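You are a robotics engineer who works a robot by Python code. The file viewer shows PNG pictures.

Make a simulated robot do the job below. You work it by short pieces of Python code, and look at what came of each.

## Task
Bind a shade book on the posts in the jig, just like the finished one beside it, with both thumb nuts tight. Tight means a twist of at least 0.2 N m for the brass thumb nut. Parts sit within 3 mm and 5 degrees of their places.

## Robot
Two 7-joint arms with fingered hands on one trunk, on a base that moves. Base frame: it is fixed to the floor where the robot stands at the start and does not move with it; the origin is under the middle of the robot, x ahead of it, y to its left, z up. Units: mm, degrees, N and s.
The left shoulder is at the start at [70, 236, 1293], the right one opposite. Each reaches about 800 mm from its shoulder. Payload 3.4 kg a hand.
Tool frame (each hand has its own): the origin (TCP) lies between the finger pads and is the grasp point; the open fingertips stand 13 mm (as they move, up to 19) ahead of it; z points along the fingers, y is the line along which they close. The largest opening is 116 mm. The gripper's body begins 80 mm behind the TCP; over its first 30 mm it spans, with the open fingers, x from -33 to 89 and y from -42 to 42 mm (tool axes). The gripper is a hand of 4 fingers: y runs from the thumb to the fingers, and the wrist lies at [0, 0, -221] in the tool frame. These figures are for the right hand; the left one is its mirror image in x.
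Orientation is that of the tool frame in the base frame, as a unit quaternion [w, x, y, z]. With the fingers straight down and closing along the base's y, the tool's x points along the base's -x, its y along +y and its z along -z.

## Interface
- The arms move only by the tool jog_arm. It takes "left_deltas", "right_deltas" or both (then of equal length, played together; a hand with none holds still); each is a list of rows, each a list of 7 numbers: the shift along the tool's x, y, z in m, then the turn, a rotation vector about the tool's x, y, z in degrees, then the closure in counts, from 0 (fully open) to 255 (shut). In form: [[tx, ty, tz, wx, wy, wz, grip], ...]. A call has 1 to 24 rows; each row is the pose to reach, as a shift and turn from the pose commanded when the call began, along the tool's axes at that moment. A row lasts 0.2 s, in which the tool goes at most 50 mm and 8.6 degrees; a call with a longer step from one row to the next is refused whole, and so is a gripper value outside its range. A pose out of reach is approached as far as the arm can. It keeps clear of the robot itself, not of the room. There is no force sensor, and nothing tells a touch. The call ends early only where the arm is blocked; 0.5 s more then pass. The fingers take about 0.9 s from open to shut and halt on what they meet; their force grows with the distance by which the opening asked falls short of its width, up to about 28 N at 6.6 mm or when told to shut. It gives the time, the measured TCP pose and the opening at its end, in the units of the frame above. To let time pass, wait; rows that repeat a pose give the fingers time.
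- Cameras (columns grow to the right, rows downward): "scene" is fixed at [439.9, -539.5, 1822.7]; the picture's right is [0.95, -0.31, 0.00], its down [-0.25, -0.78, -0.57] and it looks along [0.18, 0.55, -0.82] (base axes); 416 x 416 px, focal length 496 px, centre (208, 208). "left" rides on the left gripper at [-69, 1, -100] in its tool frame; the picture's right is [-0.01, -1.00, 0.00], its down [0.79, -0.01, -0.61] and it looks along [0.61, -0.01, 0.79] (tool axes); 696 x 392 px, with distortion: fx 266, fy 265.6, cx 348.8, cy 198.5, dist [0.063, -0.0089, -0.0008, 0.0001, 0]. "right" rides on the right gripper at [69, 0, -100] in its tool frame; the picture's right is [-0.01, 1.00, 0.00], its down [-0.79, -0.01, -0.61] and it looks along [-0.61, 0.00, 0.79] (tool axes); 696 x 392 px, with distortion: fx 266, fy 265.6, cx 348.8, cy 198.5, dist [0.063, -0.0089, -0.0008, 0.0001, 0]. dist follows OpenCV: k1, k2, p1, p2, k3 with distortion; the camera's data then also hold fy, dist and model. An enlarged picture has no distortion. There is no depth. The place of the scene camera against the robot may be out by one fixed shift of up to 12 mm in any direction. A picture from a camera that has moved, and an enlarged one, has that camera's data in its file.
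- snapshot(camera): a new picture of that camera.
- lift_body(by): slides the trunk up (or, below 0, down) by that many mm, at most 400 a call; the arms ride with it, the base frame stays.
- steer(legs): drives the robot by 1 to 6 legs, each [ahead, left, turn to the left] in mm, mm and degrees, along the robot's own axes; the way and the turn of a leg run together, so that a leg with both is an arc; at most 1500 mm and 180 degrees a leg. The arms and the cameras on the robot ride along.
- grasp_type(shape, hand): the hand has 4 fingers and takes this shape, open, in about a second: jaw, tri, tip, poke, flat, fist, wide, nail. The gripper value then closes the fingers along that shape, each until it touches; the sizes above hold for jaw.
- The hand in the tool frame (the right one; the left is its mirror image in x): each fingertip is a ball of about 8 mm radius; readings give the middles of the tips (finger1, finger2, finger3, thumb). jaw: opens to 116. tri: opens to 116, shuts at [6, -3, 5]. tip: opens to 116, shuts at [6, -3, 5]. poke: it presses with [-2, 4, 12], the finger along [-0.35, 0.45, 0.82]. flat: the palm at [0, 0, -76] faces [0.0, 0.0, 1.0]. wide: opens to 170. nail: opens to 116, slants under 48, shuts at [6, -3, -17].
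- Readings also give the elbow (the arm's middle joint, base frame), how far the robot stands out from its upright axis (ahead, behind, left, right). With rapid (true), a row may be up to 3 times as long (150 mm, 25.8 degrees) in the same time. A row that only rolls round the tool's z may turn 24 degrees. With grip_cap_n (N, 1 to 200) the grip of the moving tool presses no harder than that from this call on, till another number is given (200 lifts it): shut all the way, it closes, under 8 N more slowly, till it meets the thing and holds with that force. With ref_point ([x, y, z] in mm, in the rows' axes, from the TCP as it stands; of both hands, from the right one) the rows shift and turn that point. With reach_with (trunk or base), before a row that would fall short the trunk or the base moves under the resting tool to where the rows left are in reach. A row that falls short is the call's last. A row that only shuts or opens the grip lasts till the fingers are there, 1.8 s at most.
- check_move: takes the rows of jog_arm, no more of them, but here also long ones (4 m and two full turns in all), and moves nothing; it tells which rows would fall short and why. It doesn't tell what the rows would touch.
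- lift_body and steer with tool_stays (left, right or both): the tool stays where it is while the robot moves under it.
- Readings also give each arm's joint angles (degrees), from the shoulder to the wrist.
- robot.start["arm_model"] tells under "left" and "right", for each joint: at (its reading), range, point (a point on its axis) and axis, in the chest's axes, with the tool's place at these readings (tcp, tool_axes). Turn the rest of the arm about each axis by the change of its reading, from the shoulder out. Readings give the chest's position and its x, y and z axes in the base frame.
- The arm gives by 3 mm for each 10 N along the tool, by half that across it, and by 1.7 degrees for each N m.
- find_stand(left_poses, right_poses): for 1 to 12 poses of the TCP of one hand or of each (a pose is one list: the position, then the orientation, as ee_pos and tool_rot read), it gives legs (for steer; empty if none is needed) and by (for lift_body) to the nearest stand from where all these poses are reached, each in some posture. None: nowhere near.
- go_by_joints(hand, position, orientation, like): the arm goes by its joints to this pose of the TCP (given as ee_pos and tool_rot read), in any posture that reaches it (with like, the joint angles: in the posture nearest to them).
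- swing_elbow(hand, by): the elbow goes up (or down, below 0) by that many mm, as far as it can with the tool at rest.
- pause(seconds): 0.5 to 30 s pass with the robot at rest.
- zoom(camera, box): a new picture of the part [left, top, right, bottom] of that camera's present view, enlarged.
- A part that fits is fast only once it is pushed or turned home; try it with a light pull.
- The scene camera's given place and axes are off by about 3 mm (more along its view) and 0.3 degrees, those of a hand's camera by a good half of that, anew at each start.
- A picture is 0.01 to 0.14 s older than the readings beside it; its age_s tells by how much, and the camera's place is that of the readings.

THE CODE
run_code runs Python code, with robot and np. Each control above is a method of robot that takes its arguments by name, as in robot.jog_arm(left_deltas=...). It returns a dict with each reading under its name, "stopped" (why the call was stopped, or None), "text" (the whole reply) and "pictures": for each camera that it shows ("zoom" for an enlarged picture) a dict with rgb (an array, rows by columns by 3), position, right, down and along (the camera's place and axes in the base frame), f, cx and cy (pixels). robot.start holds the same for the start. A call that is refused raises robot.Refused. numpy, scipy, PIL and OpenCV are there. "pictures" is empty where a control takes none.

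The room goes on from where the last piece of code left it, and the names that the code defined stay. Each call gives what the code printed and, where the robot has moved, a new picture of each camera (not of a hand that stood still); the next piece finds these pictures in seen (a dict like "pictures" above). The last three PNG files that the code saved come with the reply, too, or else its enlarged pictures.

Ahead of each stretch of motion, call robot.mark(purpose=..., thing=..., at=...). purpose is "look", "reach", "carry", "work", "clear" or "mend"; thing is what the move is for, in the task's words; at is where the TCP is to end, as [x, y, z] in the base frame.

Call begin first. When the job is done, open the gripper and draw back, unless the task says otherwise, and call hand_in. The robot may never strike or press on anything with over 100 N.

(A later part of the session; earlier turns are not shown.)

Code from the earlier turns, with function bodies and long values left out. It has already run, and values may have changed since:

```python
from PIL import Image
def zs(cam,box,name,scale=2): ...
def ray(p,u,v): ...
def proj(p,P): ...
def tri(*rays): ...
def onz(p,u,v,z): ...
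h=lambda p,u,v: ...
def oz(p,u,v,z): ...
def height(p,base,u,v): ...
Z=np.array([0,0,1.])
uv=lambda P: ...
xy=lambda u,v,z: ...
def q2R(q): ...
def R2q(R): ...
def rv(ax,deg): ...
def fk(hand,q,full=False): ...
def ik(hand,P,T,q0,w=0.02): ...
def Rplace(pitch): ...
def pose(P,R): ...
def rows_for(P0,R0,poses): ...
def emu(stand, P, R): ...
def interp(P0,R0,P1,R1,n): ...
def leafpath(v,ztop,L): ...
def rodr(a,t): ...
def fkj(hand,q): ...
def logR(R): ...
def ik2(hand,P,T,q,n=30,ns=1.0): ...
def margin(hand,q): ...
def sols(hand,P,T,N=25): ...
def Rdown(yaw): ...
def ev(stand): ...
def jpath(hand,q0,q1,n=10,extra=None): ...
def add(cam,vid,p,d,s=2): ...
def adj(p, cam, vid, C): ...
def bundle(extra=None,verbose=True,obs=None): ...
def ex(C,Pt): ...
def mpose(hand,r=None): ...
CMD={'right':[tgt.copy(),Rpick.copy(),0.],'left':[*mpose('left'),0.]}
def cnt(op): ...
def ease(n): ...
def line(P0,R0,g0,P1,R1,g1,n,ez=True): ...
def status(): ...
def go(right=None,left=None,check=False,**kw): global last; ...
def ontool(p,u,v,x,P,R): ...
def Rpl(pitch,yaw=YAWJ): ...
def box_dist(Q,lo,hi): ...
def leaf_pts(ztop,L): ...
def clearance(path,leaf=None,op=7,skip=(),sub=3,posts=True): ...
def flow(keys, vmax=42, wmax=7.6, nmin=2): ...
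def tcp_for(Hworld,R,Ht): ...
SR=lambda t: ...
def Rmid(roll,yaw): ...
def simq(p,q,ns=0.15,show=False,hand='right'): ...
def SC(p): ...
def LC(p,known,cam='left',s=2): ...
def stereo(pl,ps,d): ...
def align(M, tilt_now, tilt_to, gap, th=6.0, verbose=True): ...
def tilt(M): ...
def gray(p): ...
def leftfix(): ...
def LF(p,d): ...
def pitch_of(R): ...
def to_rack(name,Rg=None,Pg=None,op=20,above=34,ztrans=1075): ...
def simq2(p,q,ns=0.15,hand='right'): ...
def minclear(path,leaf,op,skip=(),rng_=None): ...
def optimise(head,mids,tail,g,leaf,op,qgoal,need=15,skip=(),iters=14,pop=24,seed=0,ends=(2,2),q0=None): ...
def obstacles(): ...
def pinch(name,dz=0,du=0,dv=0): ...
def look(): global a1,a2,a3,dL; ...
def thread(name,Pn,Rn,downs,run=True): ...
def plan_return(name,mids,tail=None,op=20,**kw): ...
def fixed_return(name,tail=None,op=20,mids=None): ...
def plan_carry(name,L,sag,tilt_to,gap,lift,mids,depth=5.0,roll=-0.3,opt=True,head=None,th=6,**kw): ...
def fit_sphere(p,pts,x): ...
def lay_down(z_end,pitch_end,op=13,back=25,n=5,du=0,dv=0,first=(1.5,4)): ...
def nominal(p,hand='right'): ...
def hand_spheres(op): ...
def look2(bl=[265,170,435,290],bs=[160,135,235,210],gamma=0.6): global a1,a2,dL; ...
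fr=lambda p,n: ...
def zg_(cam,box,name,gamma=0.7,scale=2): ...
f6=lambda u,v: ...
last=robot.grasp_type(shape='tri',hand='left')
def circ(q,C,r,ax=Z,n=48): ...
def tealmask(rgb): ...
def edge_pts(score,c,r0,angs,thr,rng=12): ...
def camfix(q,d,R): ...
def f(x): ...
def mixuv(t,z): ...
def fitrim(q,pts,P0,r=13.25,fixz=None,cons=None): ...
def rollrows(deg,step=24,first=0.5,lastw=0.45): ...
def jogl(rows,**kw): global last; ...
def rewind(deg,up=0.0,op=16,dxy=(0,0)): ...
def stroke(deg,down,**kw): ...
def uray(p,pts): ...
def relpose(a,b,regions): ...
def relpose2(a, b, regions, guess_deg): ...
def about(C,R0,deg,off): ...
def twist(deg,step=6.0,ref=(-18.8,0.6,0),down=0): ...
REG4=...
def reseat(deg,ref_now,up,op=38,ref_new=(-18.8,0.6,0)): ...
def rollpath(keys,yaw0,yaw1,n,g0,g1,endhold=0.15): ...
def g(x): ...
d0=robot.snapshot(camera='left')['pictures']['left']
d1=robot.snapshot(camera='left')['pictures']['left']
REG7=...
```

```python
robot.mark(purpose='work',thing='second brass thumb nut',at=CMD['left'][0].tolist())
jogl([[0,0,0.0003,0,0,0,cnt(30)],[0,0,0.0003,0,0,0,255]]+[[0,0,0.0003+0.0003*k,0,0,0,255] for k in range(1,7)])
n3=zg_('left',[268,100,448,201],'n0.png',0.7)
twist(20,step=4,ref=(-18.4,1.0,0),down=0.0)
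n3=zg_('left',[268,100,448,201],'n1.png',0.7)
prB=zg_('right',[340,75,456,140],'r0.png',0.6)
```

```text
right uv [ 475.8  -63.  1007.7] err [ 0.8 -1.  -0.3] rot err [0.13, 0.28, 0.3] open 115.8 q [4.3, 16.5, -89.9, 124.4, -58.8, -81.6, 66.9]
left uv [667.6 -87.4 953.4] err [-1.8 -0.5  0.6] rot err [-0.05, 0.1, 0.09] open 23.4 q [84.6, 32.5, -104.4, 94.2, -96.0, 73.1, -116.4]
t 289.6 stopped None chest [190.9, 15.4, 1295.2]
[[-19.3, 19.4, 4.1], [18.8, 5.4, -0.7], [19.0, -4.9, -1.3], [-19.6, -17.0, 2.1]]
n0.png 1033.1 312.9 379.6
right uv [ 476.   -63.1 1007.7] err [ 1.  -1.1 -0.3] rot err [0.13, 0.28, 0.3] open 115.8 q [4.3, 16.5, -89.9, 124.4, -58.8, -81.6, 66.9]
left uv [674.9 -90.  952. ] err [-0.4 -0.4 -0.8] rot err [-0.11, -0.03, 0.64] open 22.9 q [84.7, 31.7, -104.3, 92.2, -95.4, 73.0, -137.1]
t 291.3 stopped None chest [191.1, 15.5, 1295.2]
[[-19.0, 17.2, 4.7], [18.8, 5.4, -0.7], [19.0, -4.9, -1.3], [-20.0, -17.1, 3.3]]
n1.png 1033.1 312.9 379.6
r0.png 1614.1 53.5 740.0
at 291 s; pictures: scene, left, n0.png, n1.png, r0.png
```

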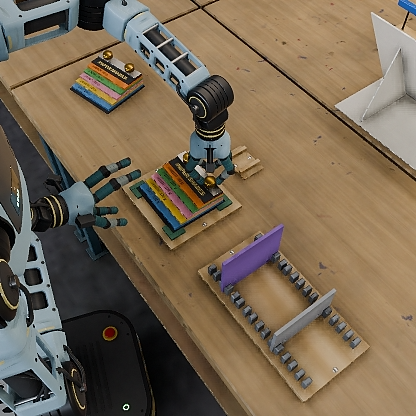

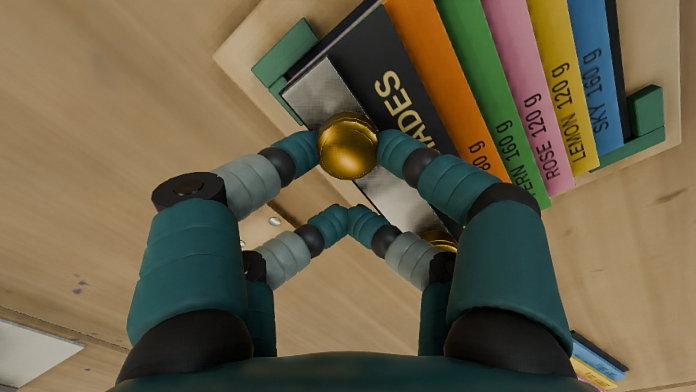

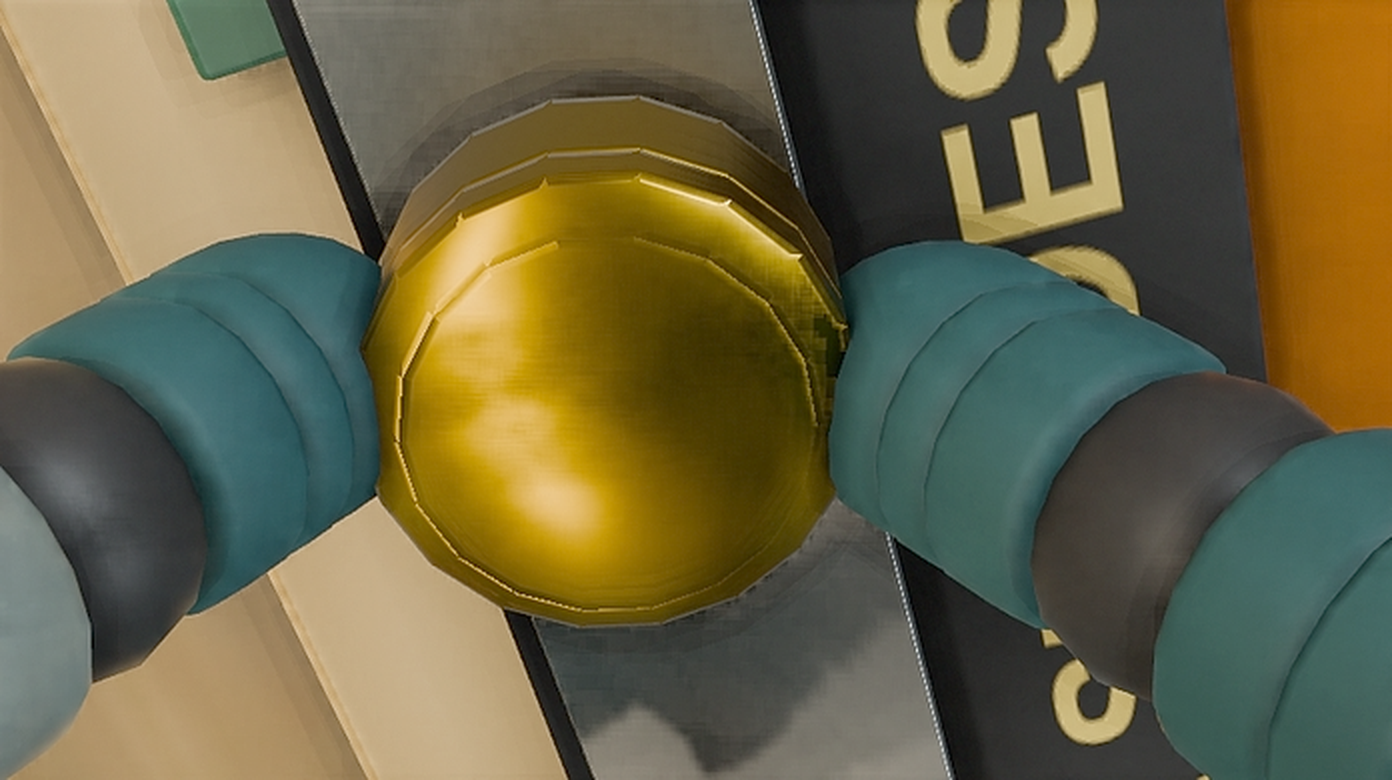

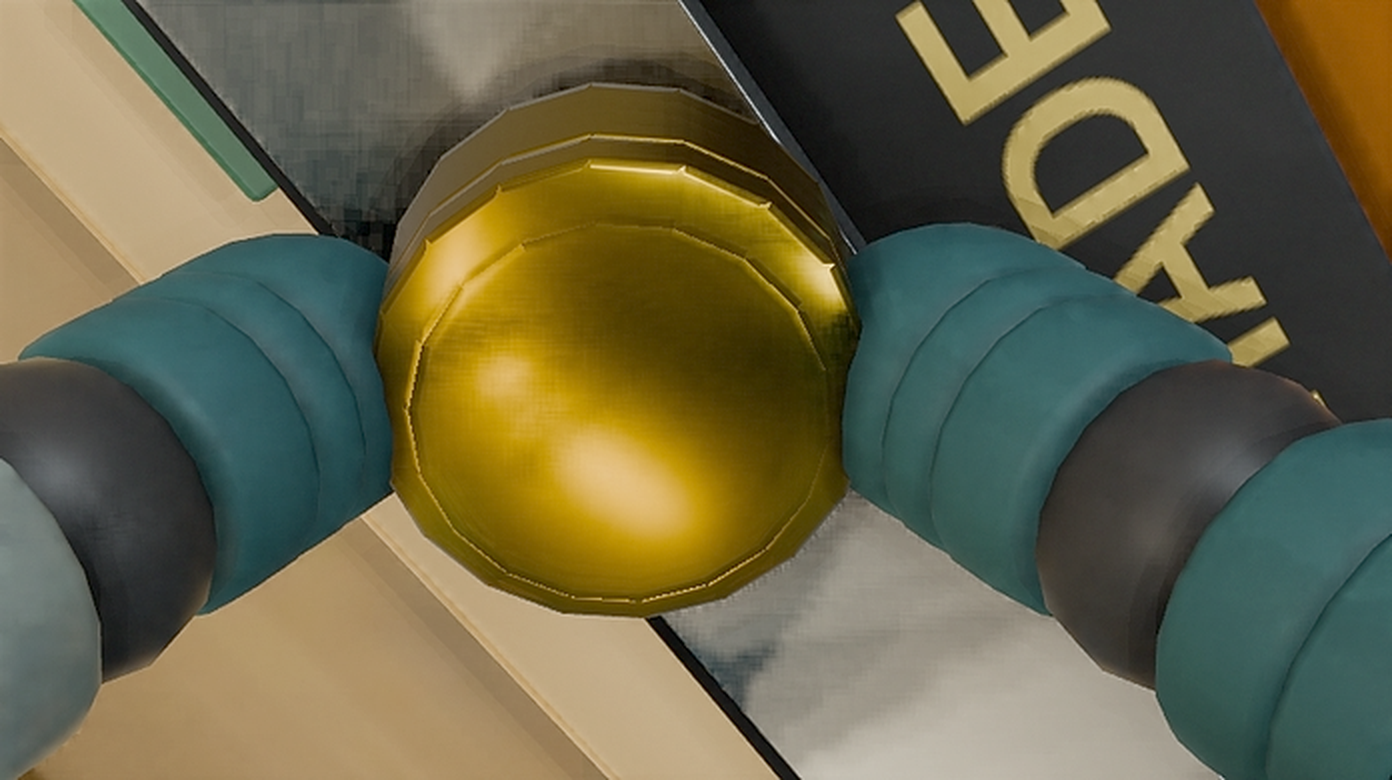

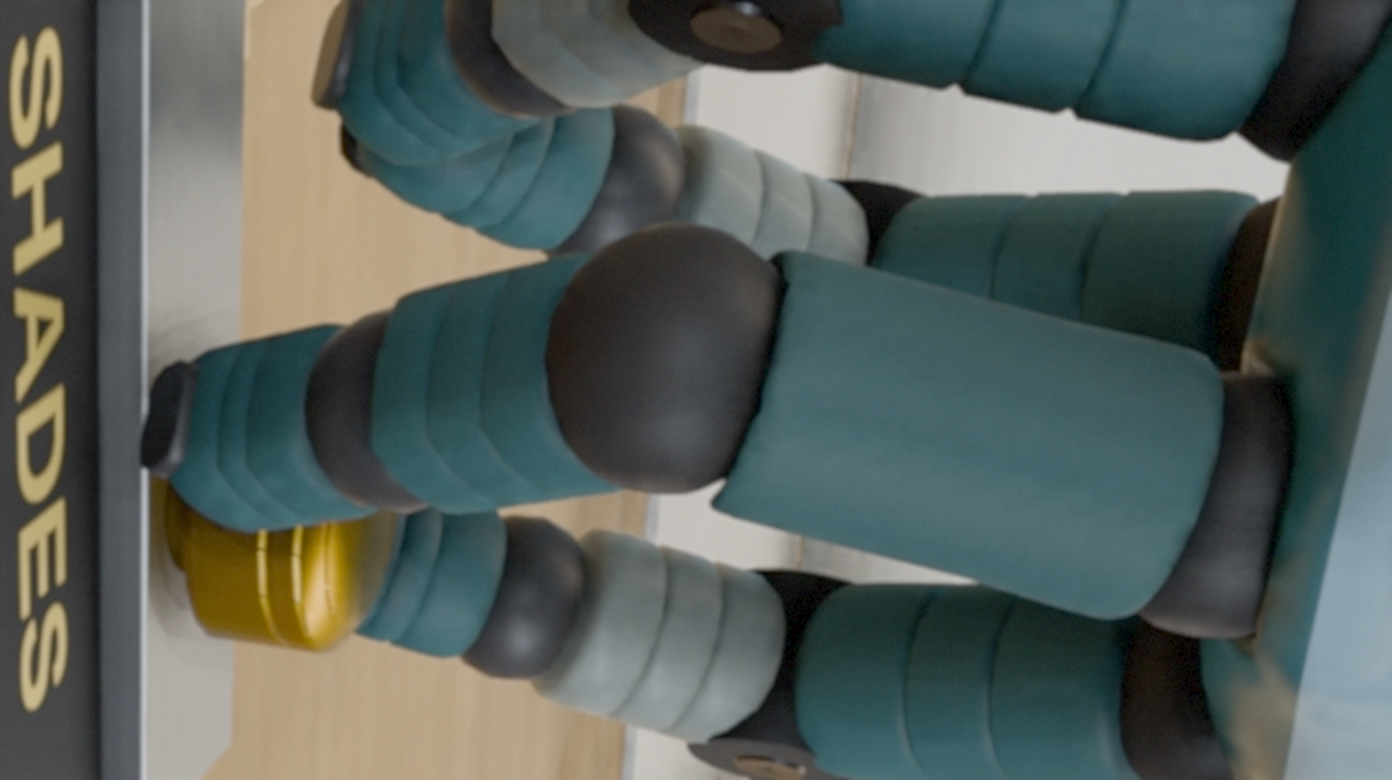

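```python
d0=robot.snapshot(camera='left')['pictures']['left']
robot.mark(purpose='clear',thing='second brass thumb nut',at=(CMD['left'][0]+Z).tolist())
jogl([[0,0,-0.0003,0,0,0,cnt(21)],[0,0,-0.0012,0,0,0,cnt(40)]])
d1=robot.snapshot(camera='left')['pictures']['left']
REG8=[([(375,65),(400,65),(450,150),(440,170),(390,120)],936.6),([(0,240),(110,240),(100,380),(0,380)],882.5),([(240,30),(300,10),(310,110),(270,100)],898),([(440,10),(640,10),(640,160),(560,200),(480,170)],920),([(580,330),(640,340),(640,385),(590,385)],905)]
relpose2(d0,d1,REG8,0)
Pc,Rc,gc=CMD['left']
yaw0=np.degrees(logR(Rc@Rdown(0).T))[2];print(yaw0)
CA=xy(665.2,-22.0,955.3);RA=Rdown(-75);PA=CA-RA@np.array([-18.6,1.0,0])
path=flow([(Pc,Rc,cnt(40)),(Pc+xy(0,3,22),Rdown(yaw0+5),cnt(42)),((Pc+PA)/2+32*Z,Rdown((yaw0-75)/2),cnt(44)),(PA+xy(0,-2,21),Rdown(-78),cnt(44)),(PA,RA,cnt(42))],vmax=22,wmax=7.6)
for p in path: print(uv(p[0]),end=' ')
robot.mark(purpose='reach',thing='first brass thumb nut',at=PA.tolist())
if go(left=path,check=True):
    go(left=path);print(last['left_fingertips'])
    n3=zg_('left',[268,100,448,201],'n1.png',0.7)
    pr=zg_('right',[340,0,456,65],'r1.png',0.6)
    prB=zg_('right',[340,75,456,140],'r0.png',0.6)
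```

```text
right uv [ 475.9  -63.2 1007.7] err [ 0.9 -1.2 -0.3] rot err [0.13, 0.28, 0.3] open 115.8 q [4.3, 16.5, -89.9, 124.4, -58.8, -81.6, 66.9]
left uv [674.1 -89.7 955. ] err [-1.2 -0.   1. ] rot err [-0.18, 0.19, -0.1] open 39.9 q [84.8, 31.8, -104.3, 92.5, -95.3, 73.1, -137.4]
t 292.7 stopped None chest [190.7, 15.2, 1295.2]
[[-19.0, 28.0, 4.1], [18.9, 26.3, 4.5], [18.3, -26.3, 3.7], [-18.8, -28.2, 5.0]]
78 pts  shift [-2.04, -0.1, 0.8] rot [-0.013, 0.005, -0.563] med res 0.09
-127.99999999999967
[675.3 -89.  965. ] [674.9 -83.4 979. ] [672.4 -70.8 983.7] [669.3 -56.4 986.1] [666.6 -43.2 986.6] [663.9 -30.2 985.4] [661.3 -17.4 982.8] [659.4  -6.8 977.2] [659.4  -4.5 962.3] [659.4  -4.3 955.3] every row is in reach
right uv [ 475.6  -62.2 1008.4] err [ 0.6 -0.2  0.4] rot err [0.13, 0.28, 0.3] open 115.8 q [4.4, 16.2, -89.8, 125.3, -58.5, -82.2, 65.8]
left uv [658.2  -2.3 954.4] err [-1.2  2.  -0.9] rot err [0.0, 0.0, 0.24] open 41.6 q [87.3, 49.6, -107.0, 108.7, -98.3, 72.5, -85.8]
t 295.3 stopped None chest [191.4, 16.9, 1288.7]
[[-18.9, 29.7, 5.4], [19.6, 28.9, 5.7], [19.0, -29.2, 4.7], [-19.8, -28.6, 5.7]]
n1.png 1033.1 312.9 379.6
r1.png 1633.4 53.4 1185.8
r0.png 1614.1 53.5 740.0
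at 295 s; pictures: scene, left, n1.png, r1.png, r0.png
```

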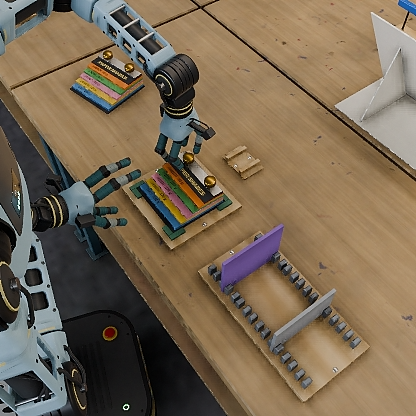

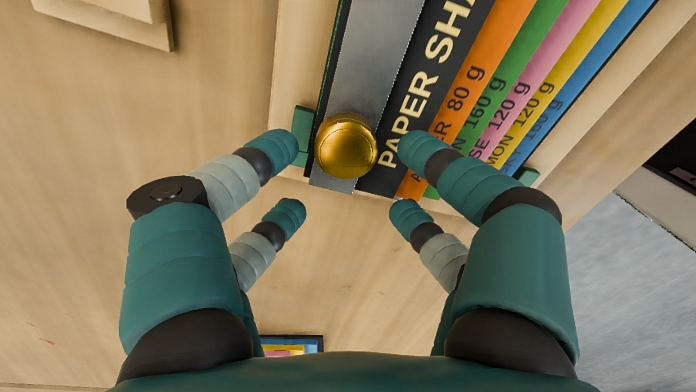

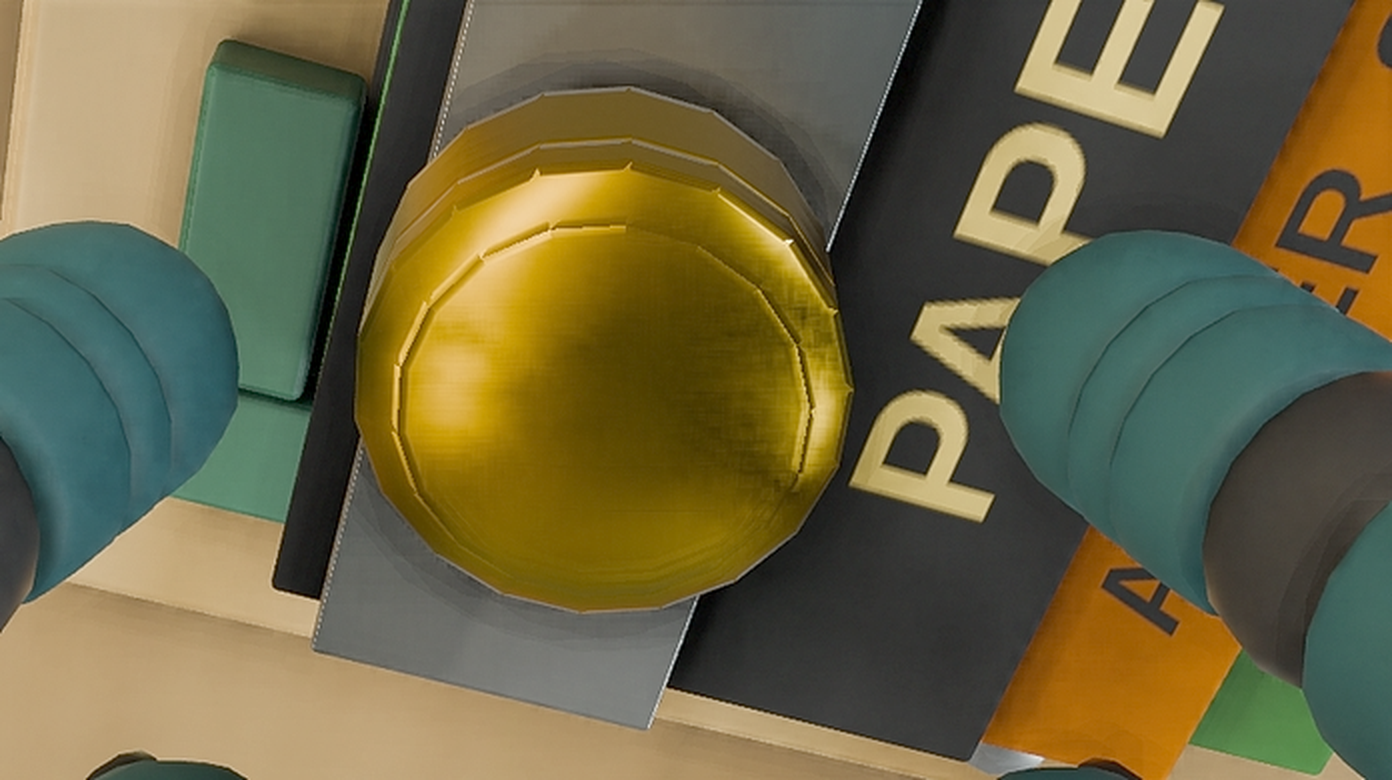

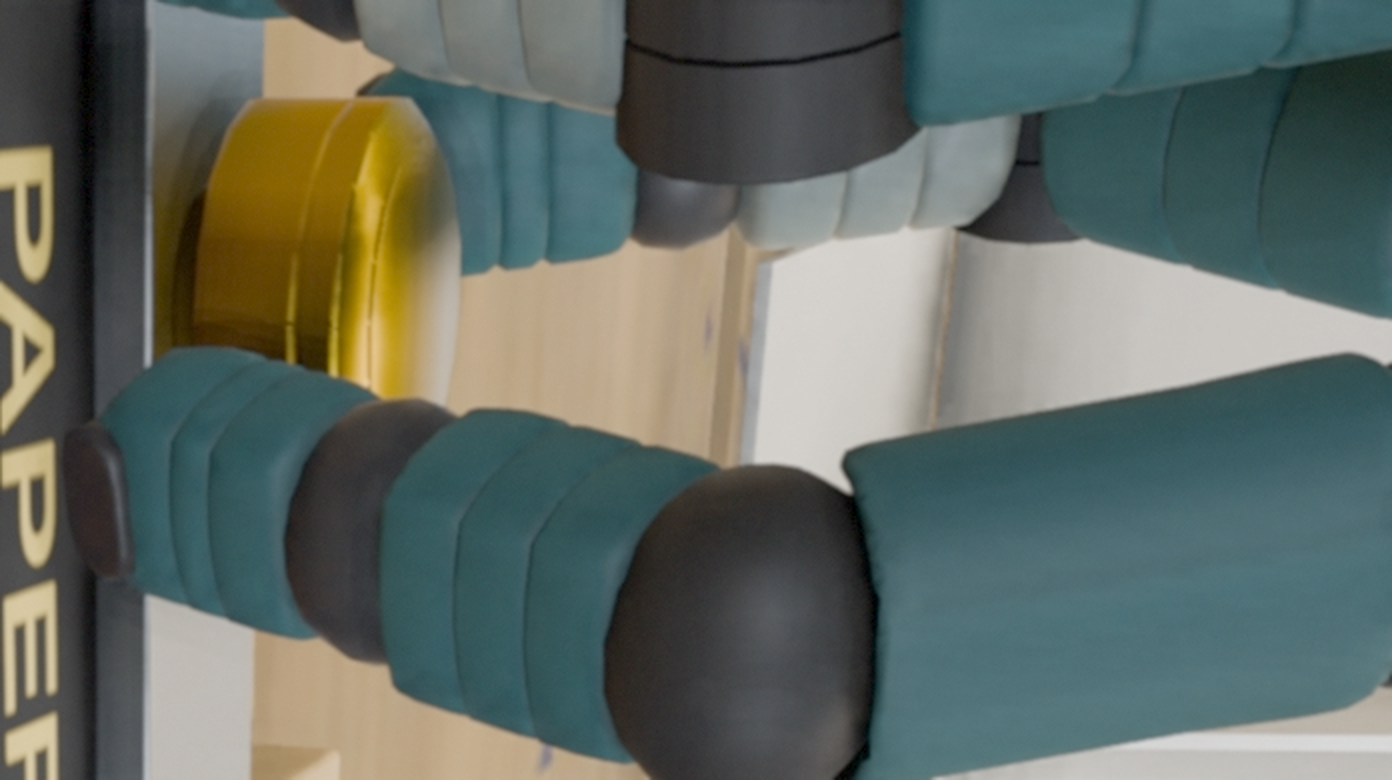

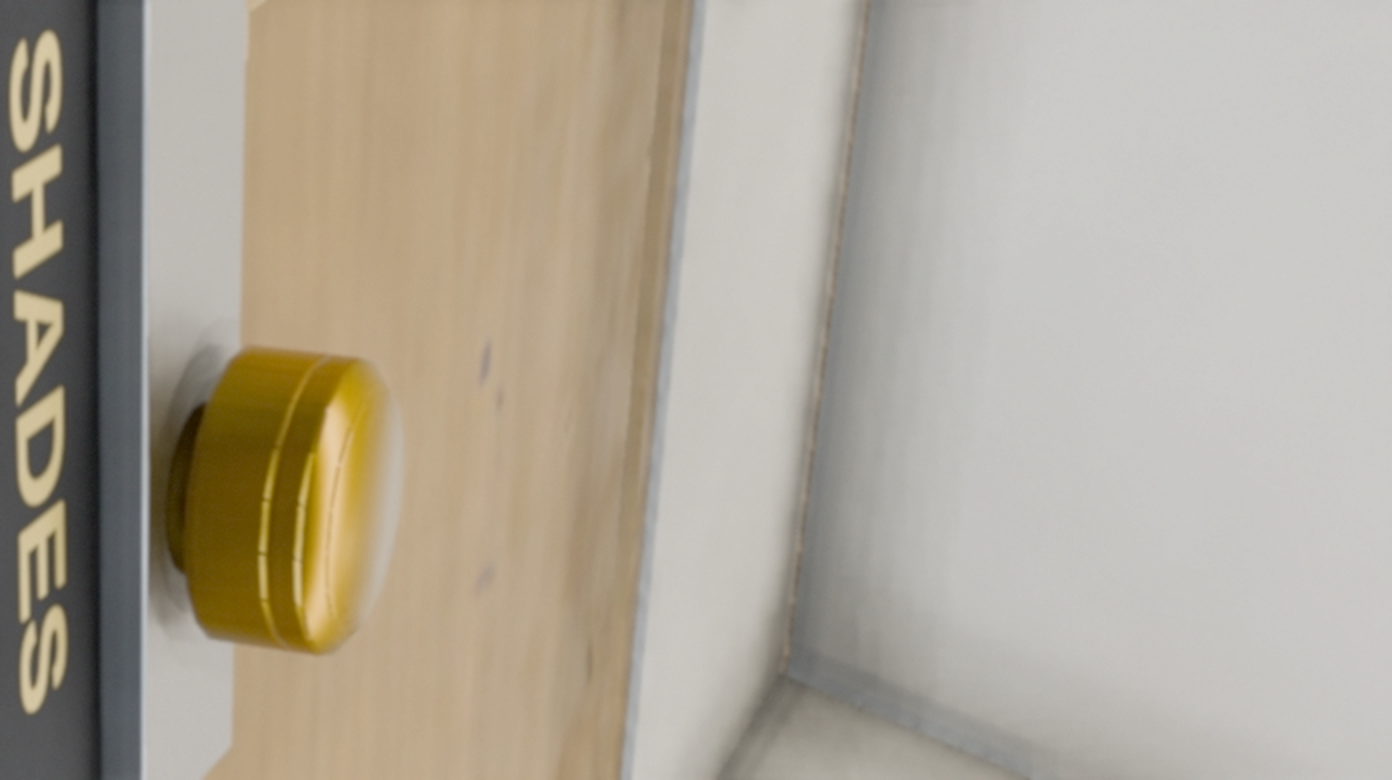

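```python
robot.mark(purpose='work',thing='first brass thumb nut',at=CMD['left'][0].tolist())
e0=robot.snapshot(camera='left')['pictures']['left']
jogl([[0,0,0.0003,0,0,0,cnt(30)],[0,0,0.0003,0,0,0,255]]+[[0,0,0.0003+0.0003*k,0,0,0,255] for k in range(1,7)])
n3=zg_('left',[268,100,448,201],'n0.png',0.7)
twist(16,step=4,ref=(-18.5,0.9,0),down=0.0)
e1=robot.snapshot(camera='left')['pictures']['left']
relpose2(e0,e1,REG4,16)
n3=zg_('left',[268,100,448,201],'n1.png',0.7)
pr=zg_('right',[340,0,456,65],'r1.png',0.6)
```

```text
right uv [ 475.8  -62.1 1008.3] err [ 0.8 -0.1  0.3] rot err [0.13, 0.28, 0.3] open 115.8 q [4.3, 16.2, -89.8, 125.3, -58.6, -82.2, 65.8]
left uv [657.6  -3.1 953.3] err [-1.8  1.2  0.1] rot err [0.4, -0.09, 0.14] open 14.9 q [87.1, 49.3, -107.2, 108.5, -98.6, 72.5, -85.5]
t 298.6 stopped None chest [191.8, 17.2, 1288.6]
[[-18.8, 18.1, 4.2], [18.4, 5.4, 4.0], [18.4, -4.6, 3.9], [-18.5, -16.9, 2.8]]
n0.png 1033.1 312.9 379.6
right uv [ 474.9  -64.9 1007.9] err [-0.1 -2.9 -0.1] rot err [0.31, 0.14, 0.15] open 115.8 q [4.4, 16.4, -89.8, 124.7, -58.7, -81.8, 66.5]
left uv [660.9 -11.  958.7] err [-3.6 -7.6  5.5] rot err [-0.19, -0.13, -0.15] open 1.1 q [87.6, 48.8, -107.6, 107.4, -97.7, 71.5, -102.6]
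t 300.3 stopped None chest [191.3, 12.3, 1293.6]
[[-19.1, 2.7, 1.3], [18.5, 3.9, 5.1], [19.1, -7.7, 6.1], [-17.6, -11.8, 5.0]]
79 pts  shift [-12.81, -15.38, 1.94] rot [0.427, 0.014, -16.011] med res 5.58
n1.png 1033.1 312.9 379.6
r1.png 1633.4 53.4 1185.8
at 303 s; pictures: scene, right, left, n0.png, n1.png, r1.png
```

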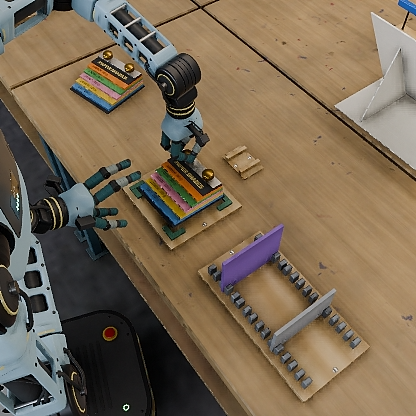

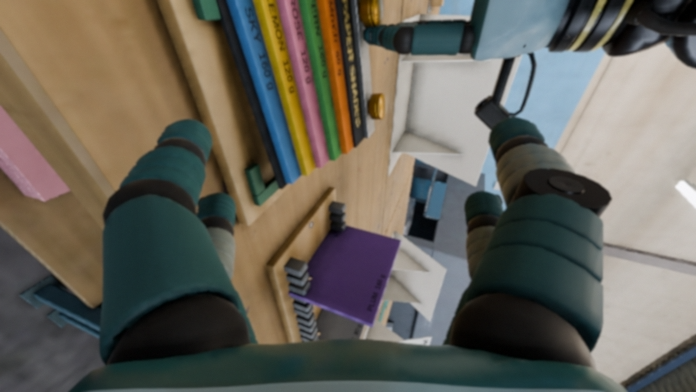

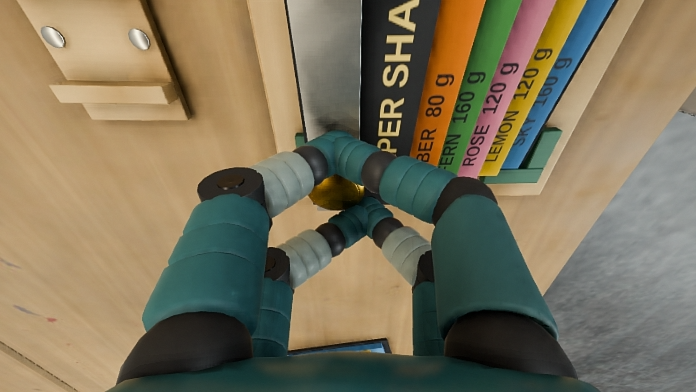

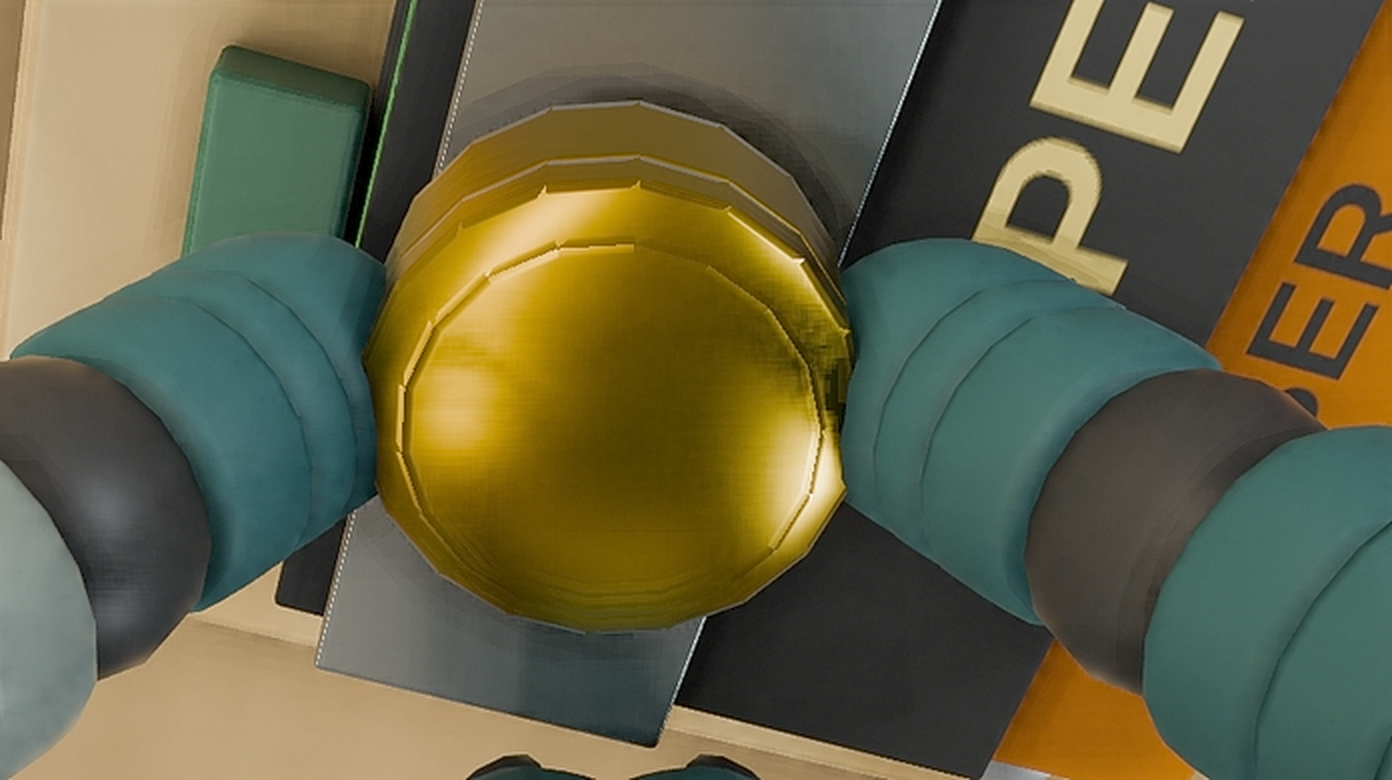

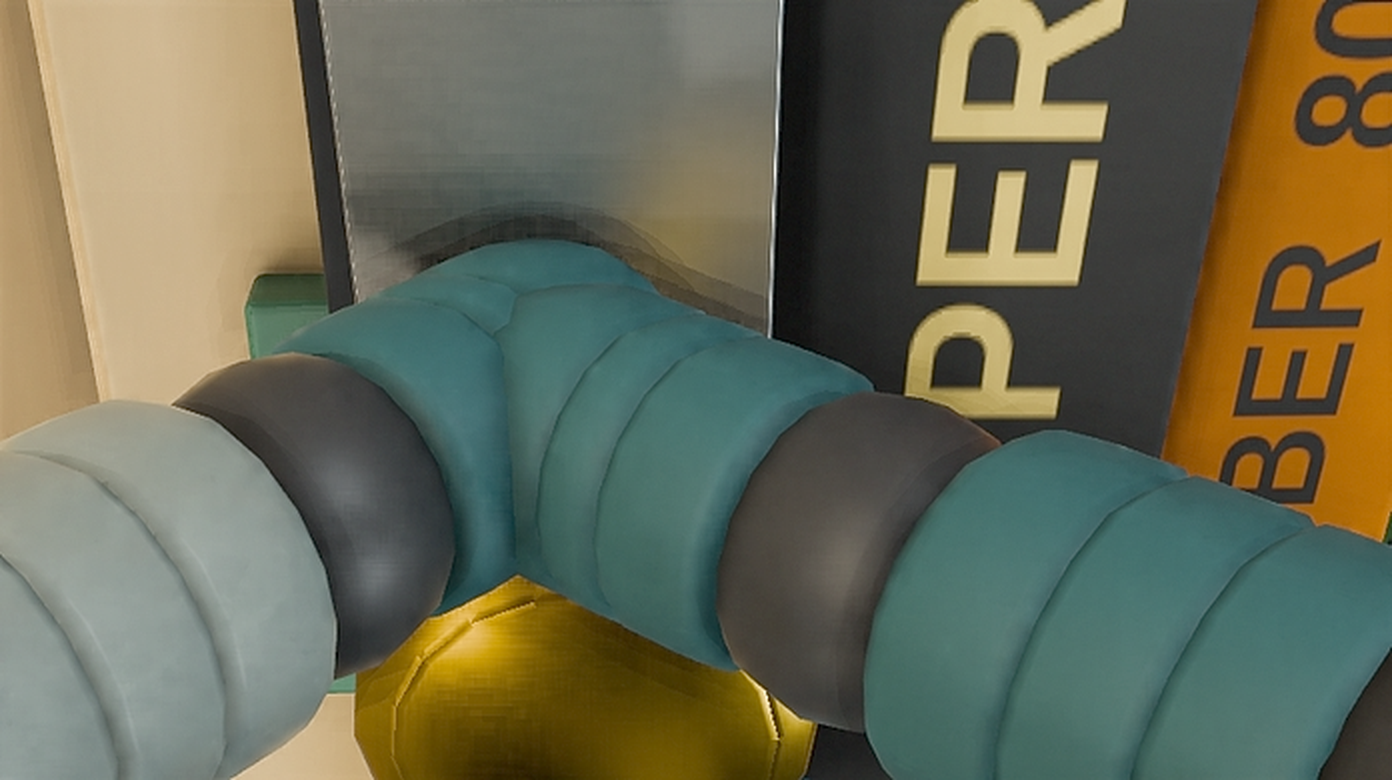

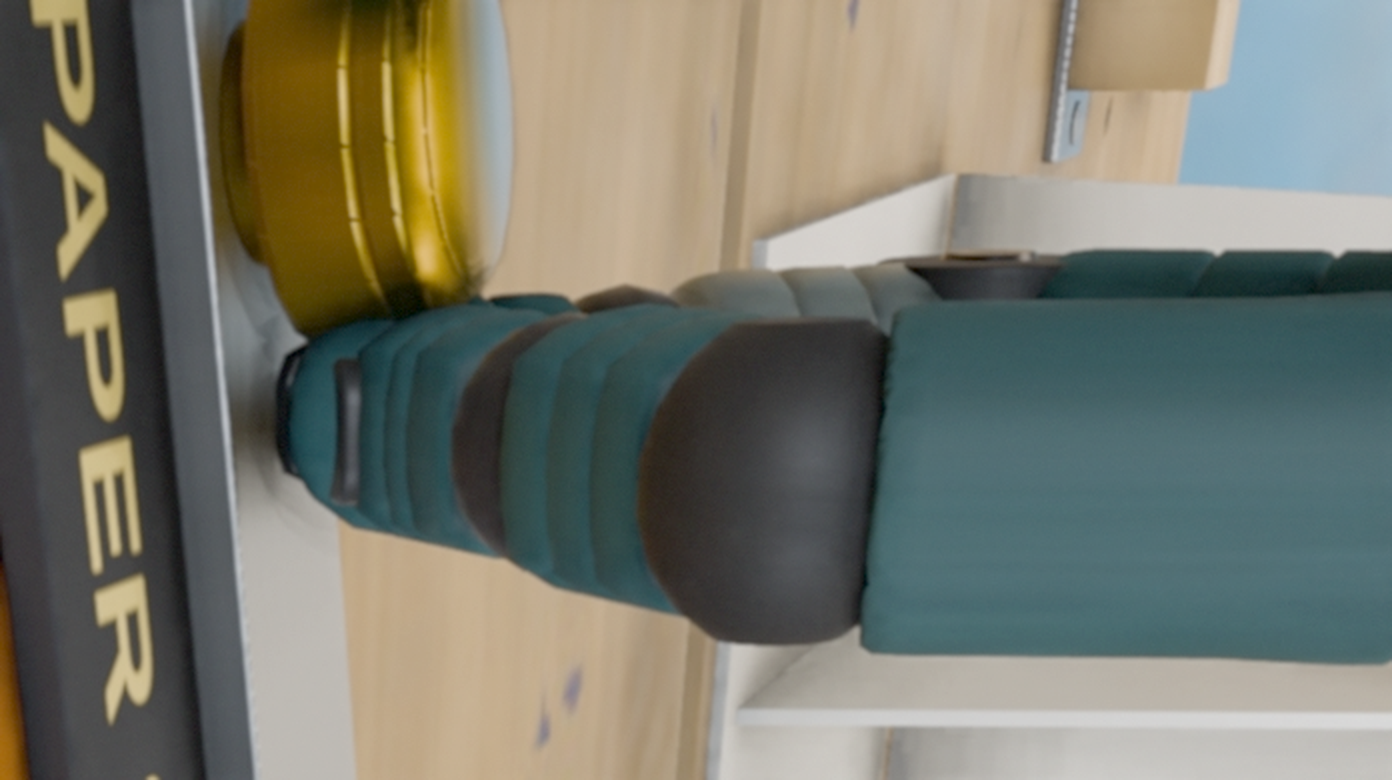

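```python
ps=zs('scene',[120,140,250,255],'s1.png')
pr=zg_('right',[180,0,420,220],'r1.png',0.8)
s=robot.snapshot(camera='left')
Image.fromarray(s['pictures']['left']['rgb']).resize((1392,784),Image.LANCZOS).save('l.png')
print(s['text'][:1500])
print(uv(CMD['left'][0]))
```

```text
s1.png (416, 416, 3) {'f': 1587.8, 'cx': 281.6, 'cy': 241.6}
r1.png 484.5 433.7 350.2
taken
[664.5  -3.4 953.2]
at 307 s; pictures: s1.png, r1.png, l.png
```

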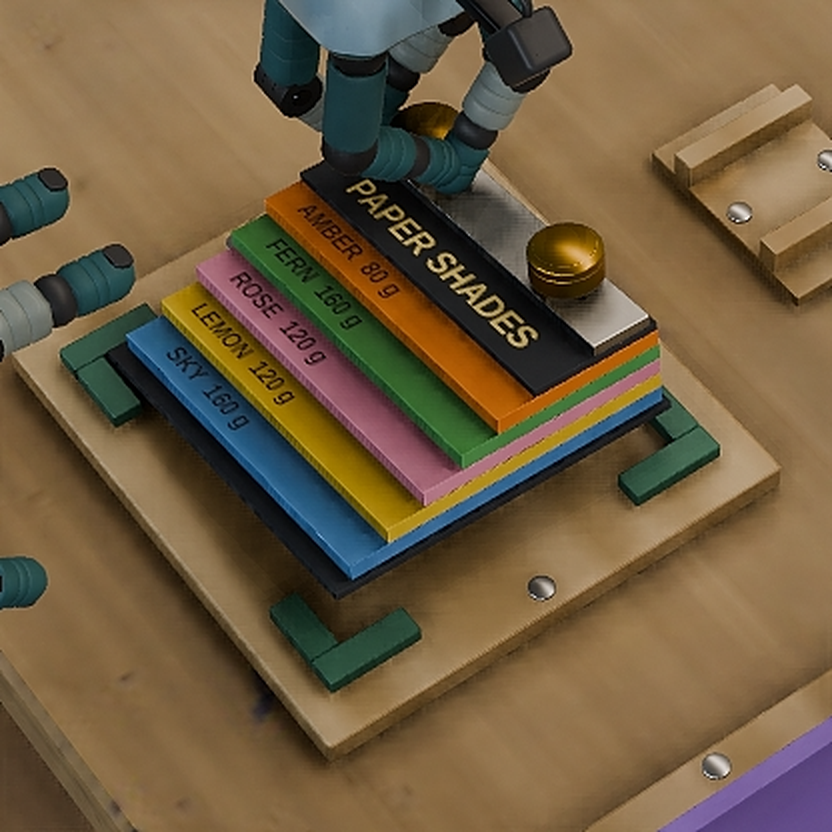

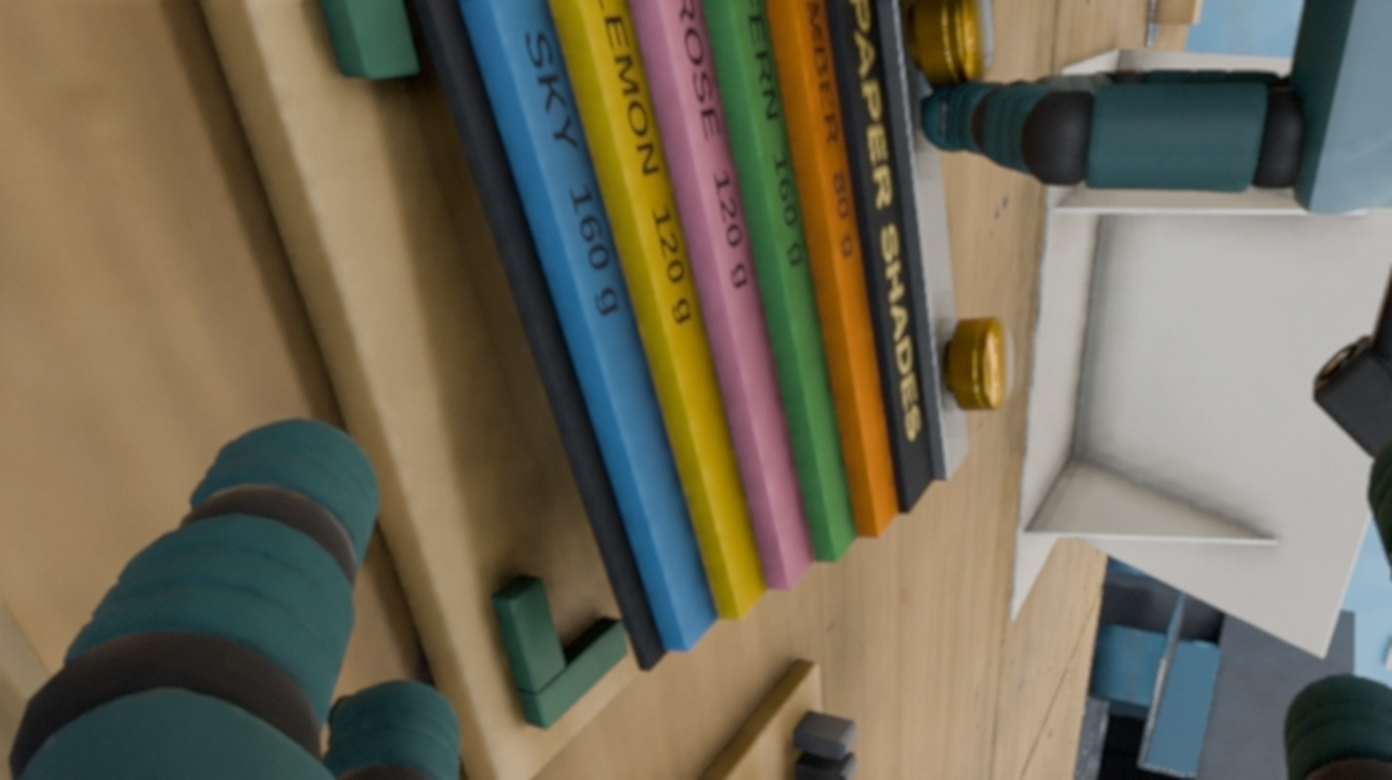

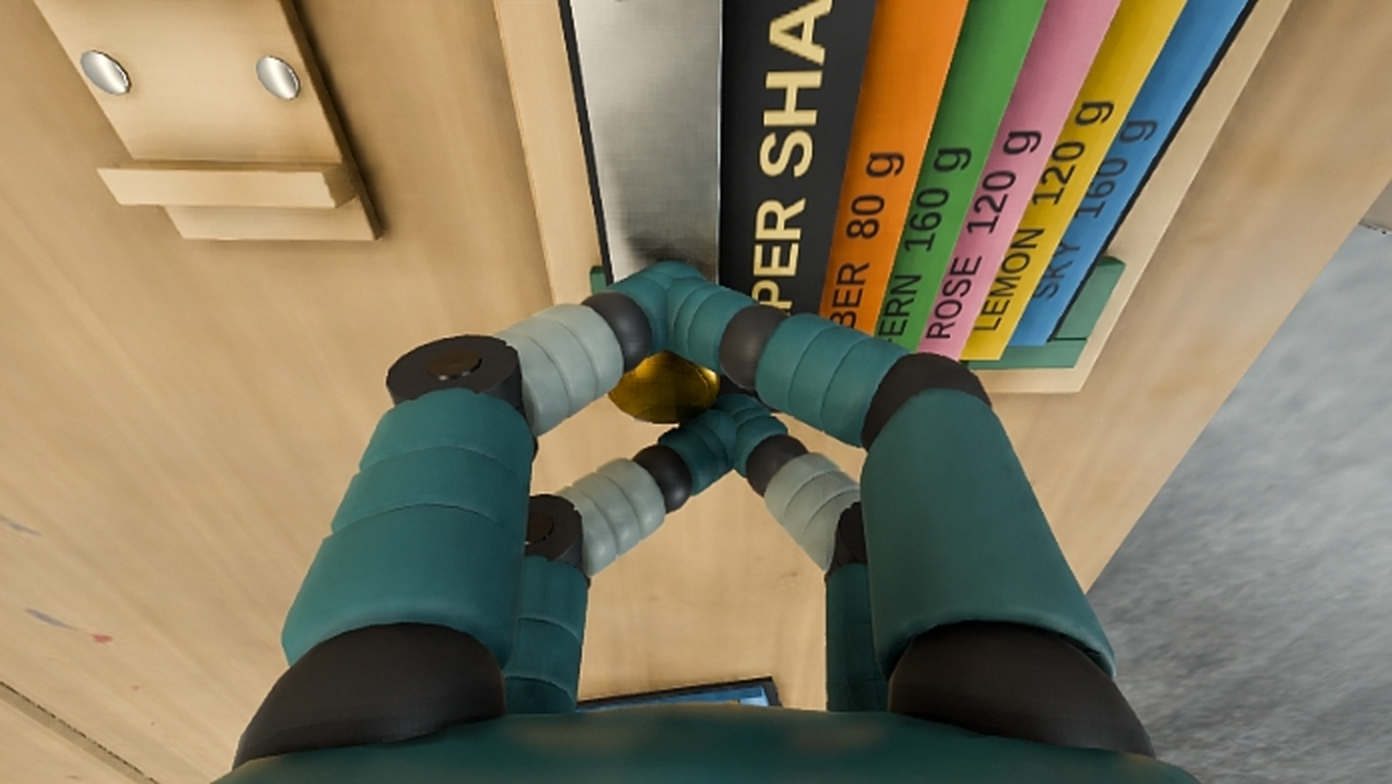

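```python
Pc,Rc,gc=CMD['left']
Pt=xy(662.0,-20.5,956.0)
robot.mark(purpose='mend',thing='shade book',at=Pt.tolist())
fr=[0.15,0.3,0.42,0.52,0.61,0.69,0.76,0.83,0.89,0.95,1.0]
go(left=[(Pc+(Pt-Pc)*t,Rc,255) for t in fr])
print(last['left_fingertips'])
ps=zs('scene',[120,140,250,255],'s1.png')
pr=zg_('right',[180,0,420,220],'r1.png',0.8)
n3=zg_('left',[288,130,408,250],'n1.png',0.7)
```

```text
right uv [ 474.7  -62.5 1008.5] err [-0.3 -0.5  0.5] rot err [0.07, 0.36, 0.26] open 115.8 q [4.4, 16.4, -89.8, 124.8, -58.6, -81.8, 66.4]
left uv [658.4 -22.3 957.6] err [-3.6 -1.8  1.6] rot err [-0.09, -0.07, 0.01] open 0.1 q [87.3, 46.0, -107.1, 106.3, -97.5, 72.1, -100.9]
t 309.3 stopped None chest [190.3, 15.3, 1294.3]
[[-19.0, 5.0, 5.4], [19.2, -3.7, 0.2], [19.3, -7.9, 5.7], [-17.3, 2.9, -1.3]]
s1.png (416, 416, 3) {'f': 1587.8, 'cx': 281.6, 'cy': 241.6}
r1.png 484.5 433.7 350.2
n1.png 865.2 350.5 222.1
at 309 s; pictures: scene, right, left, s1.png, r1.png, n1.png
```

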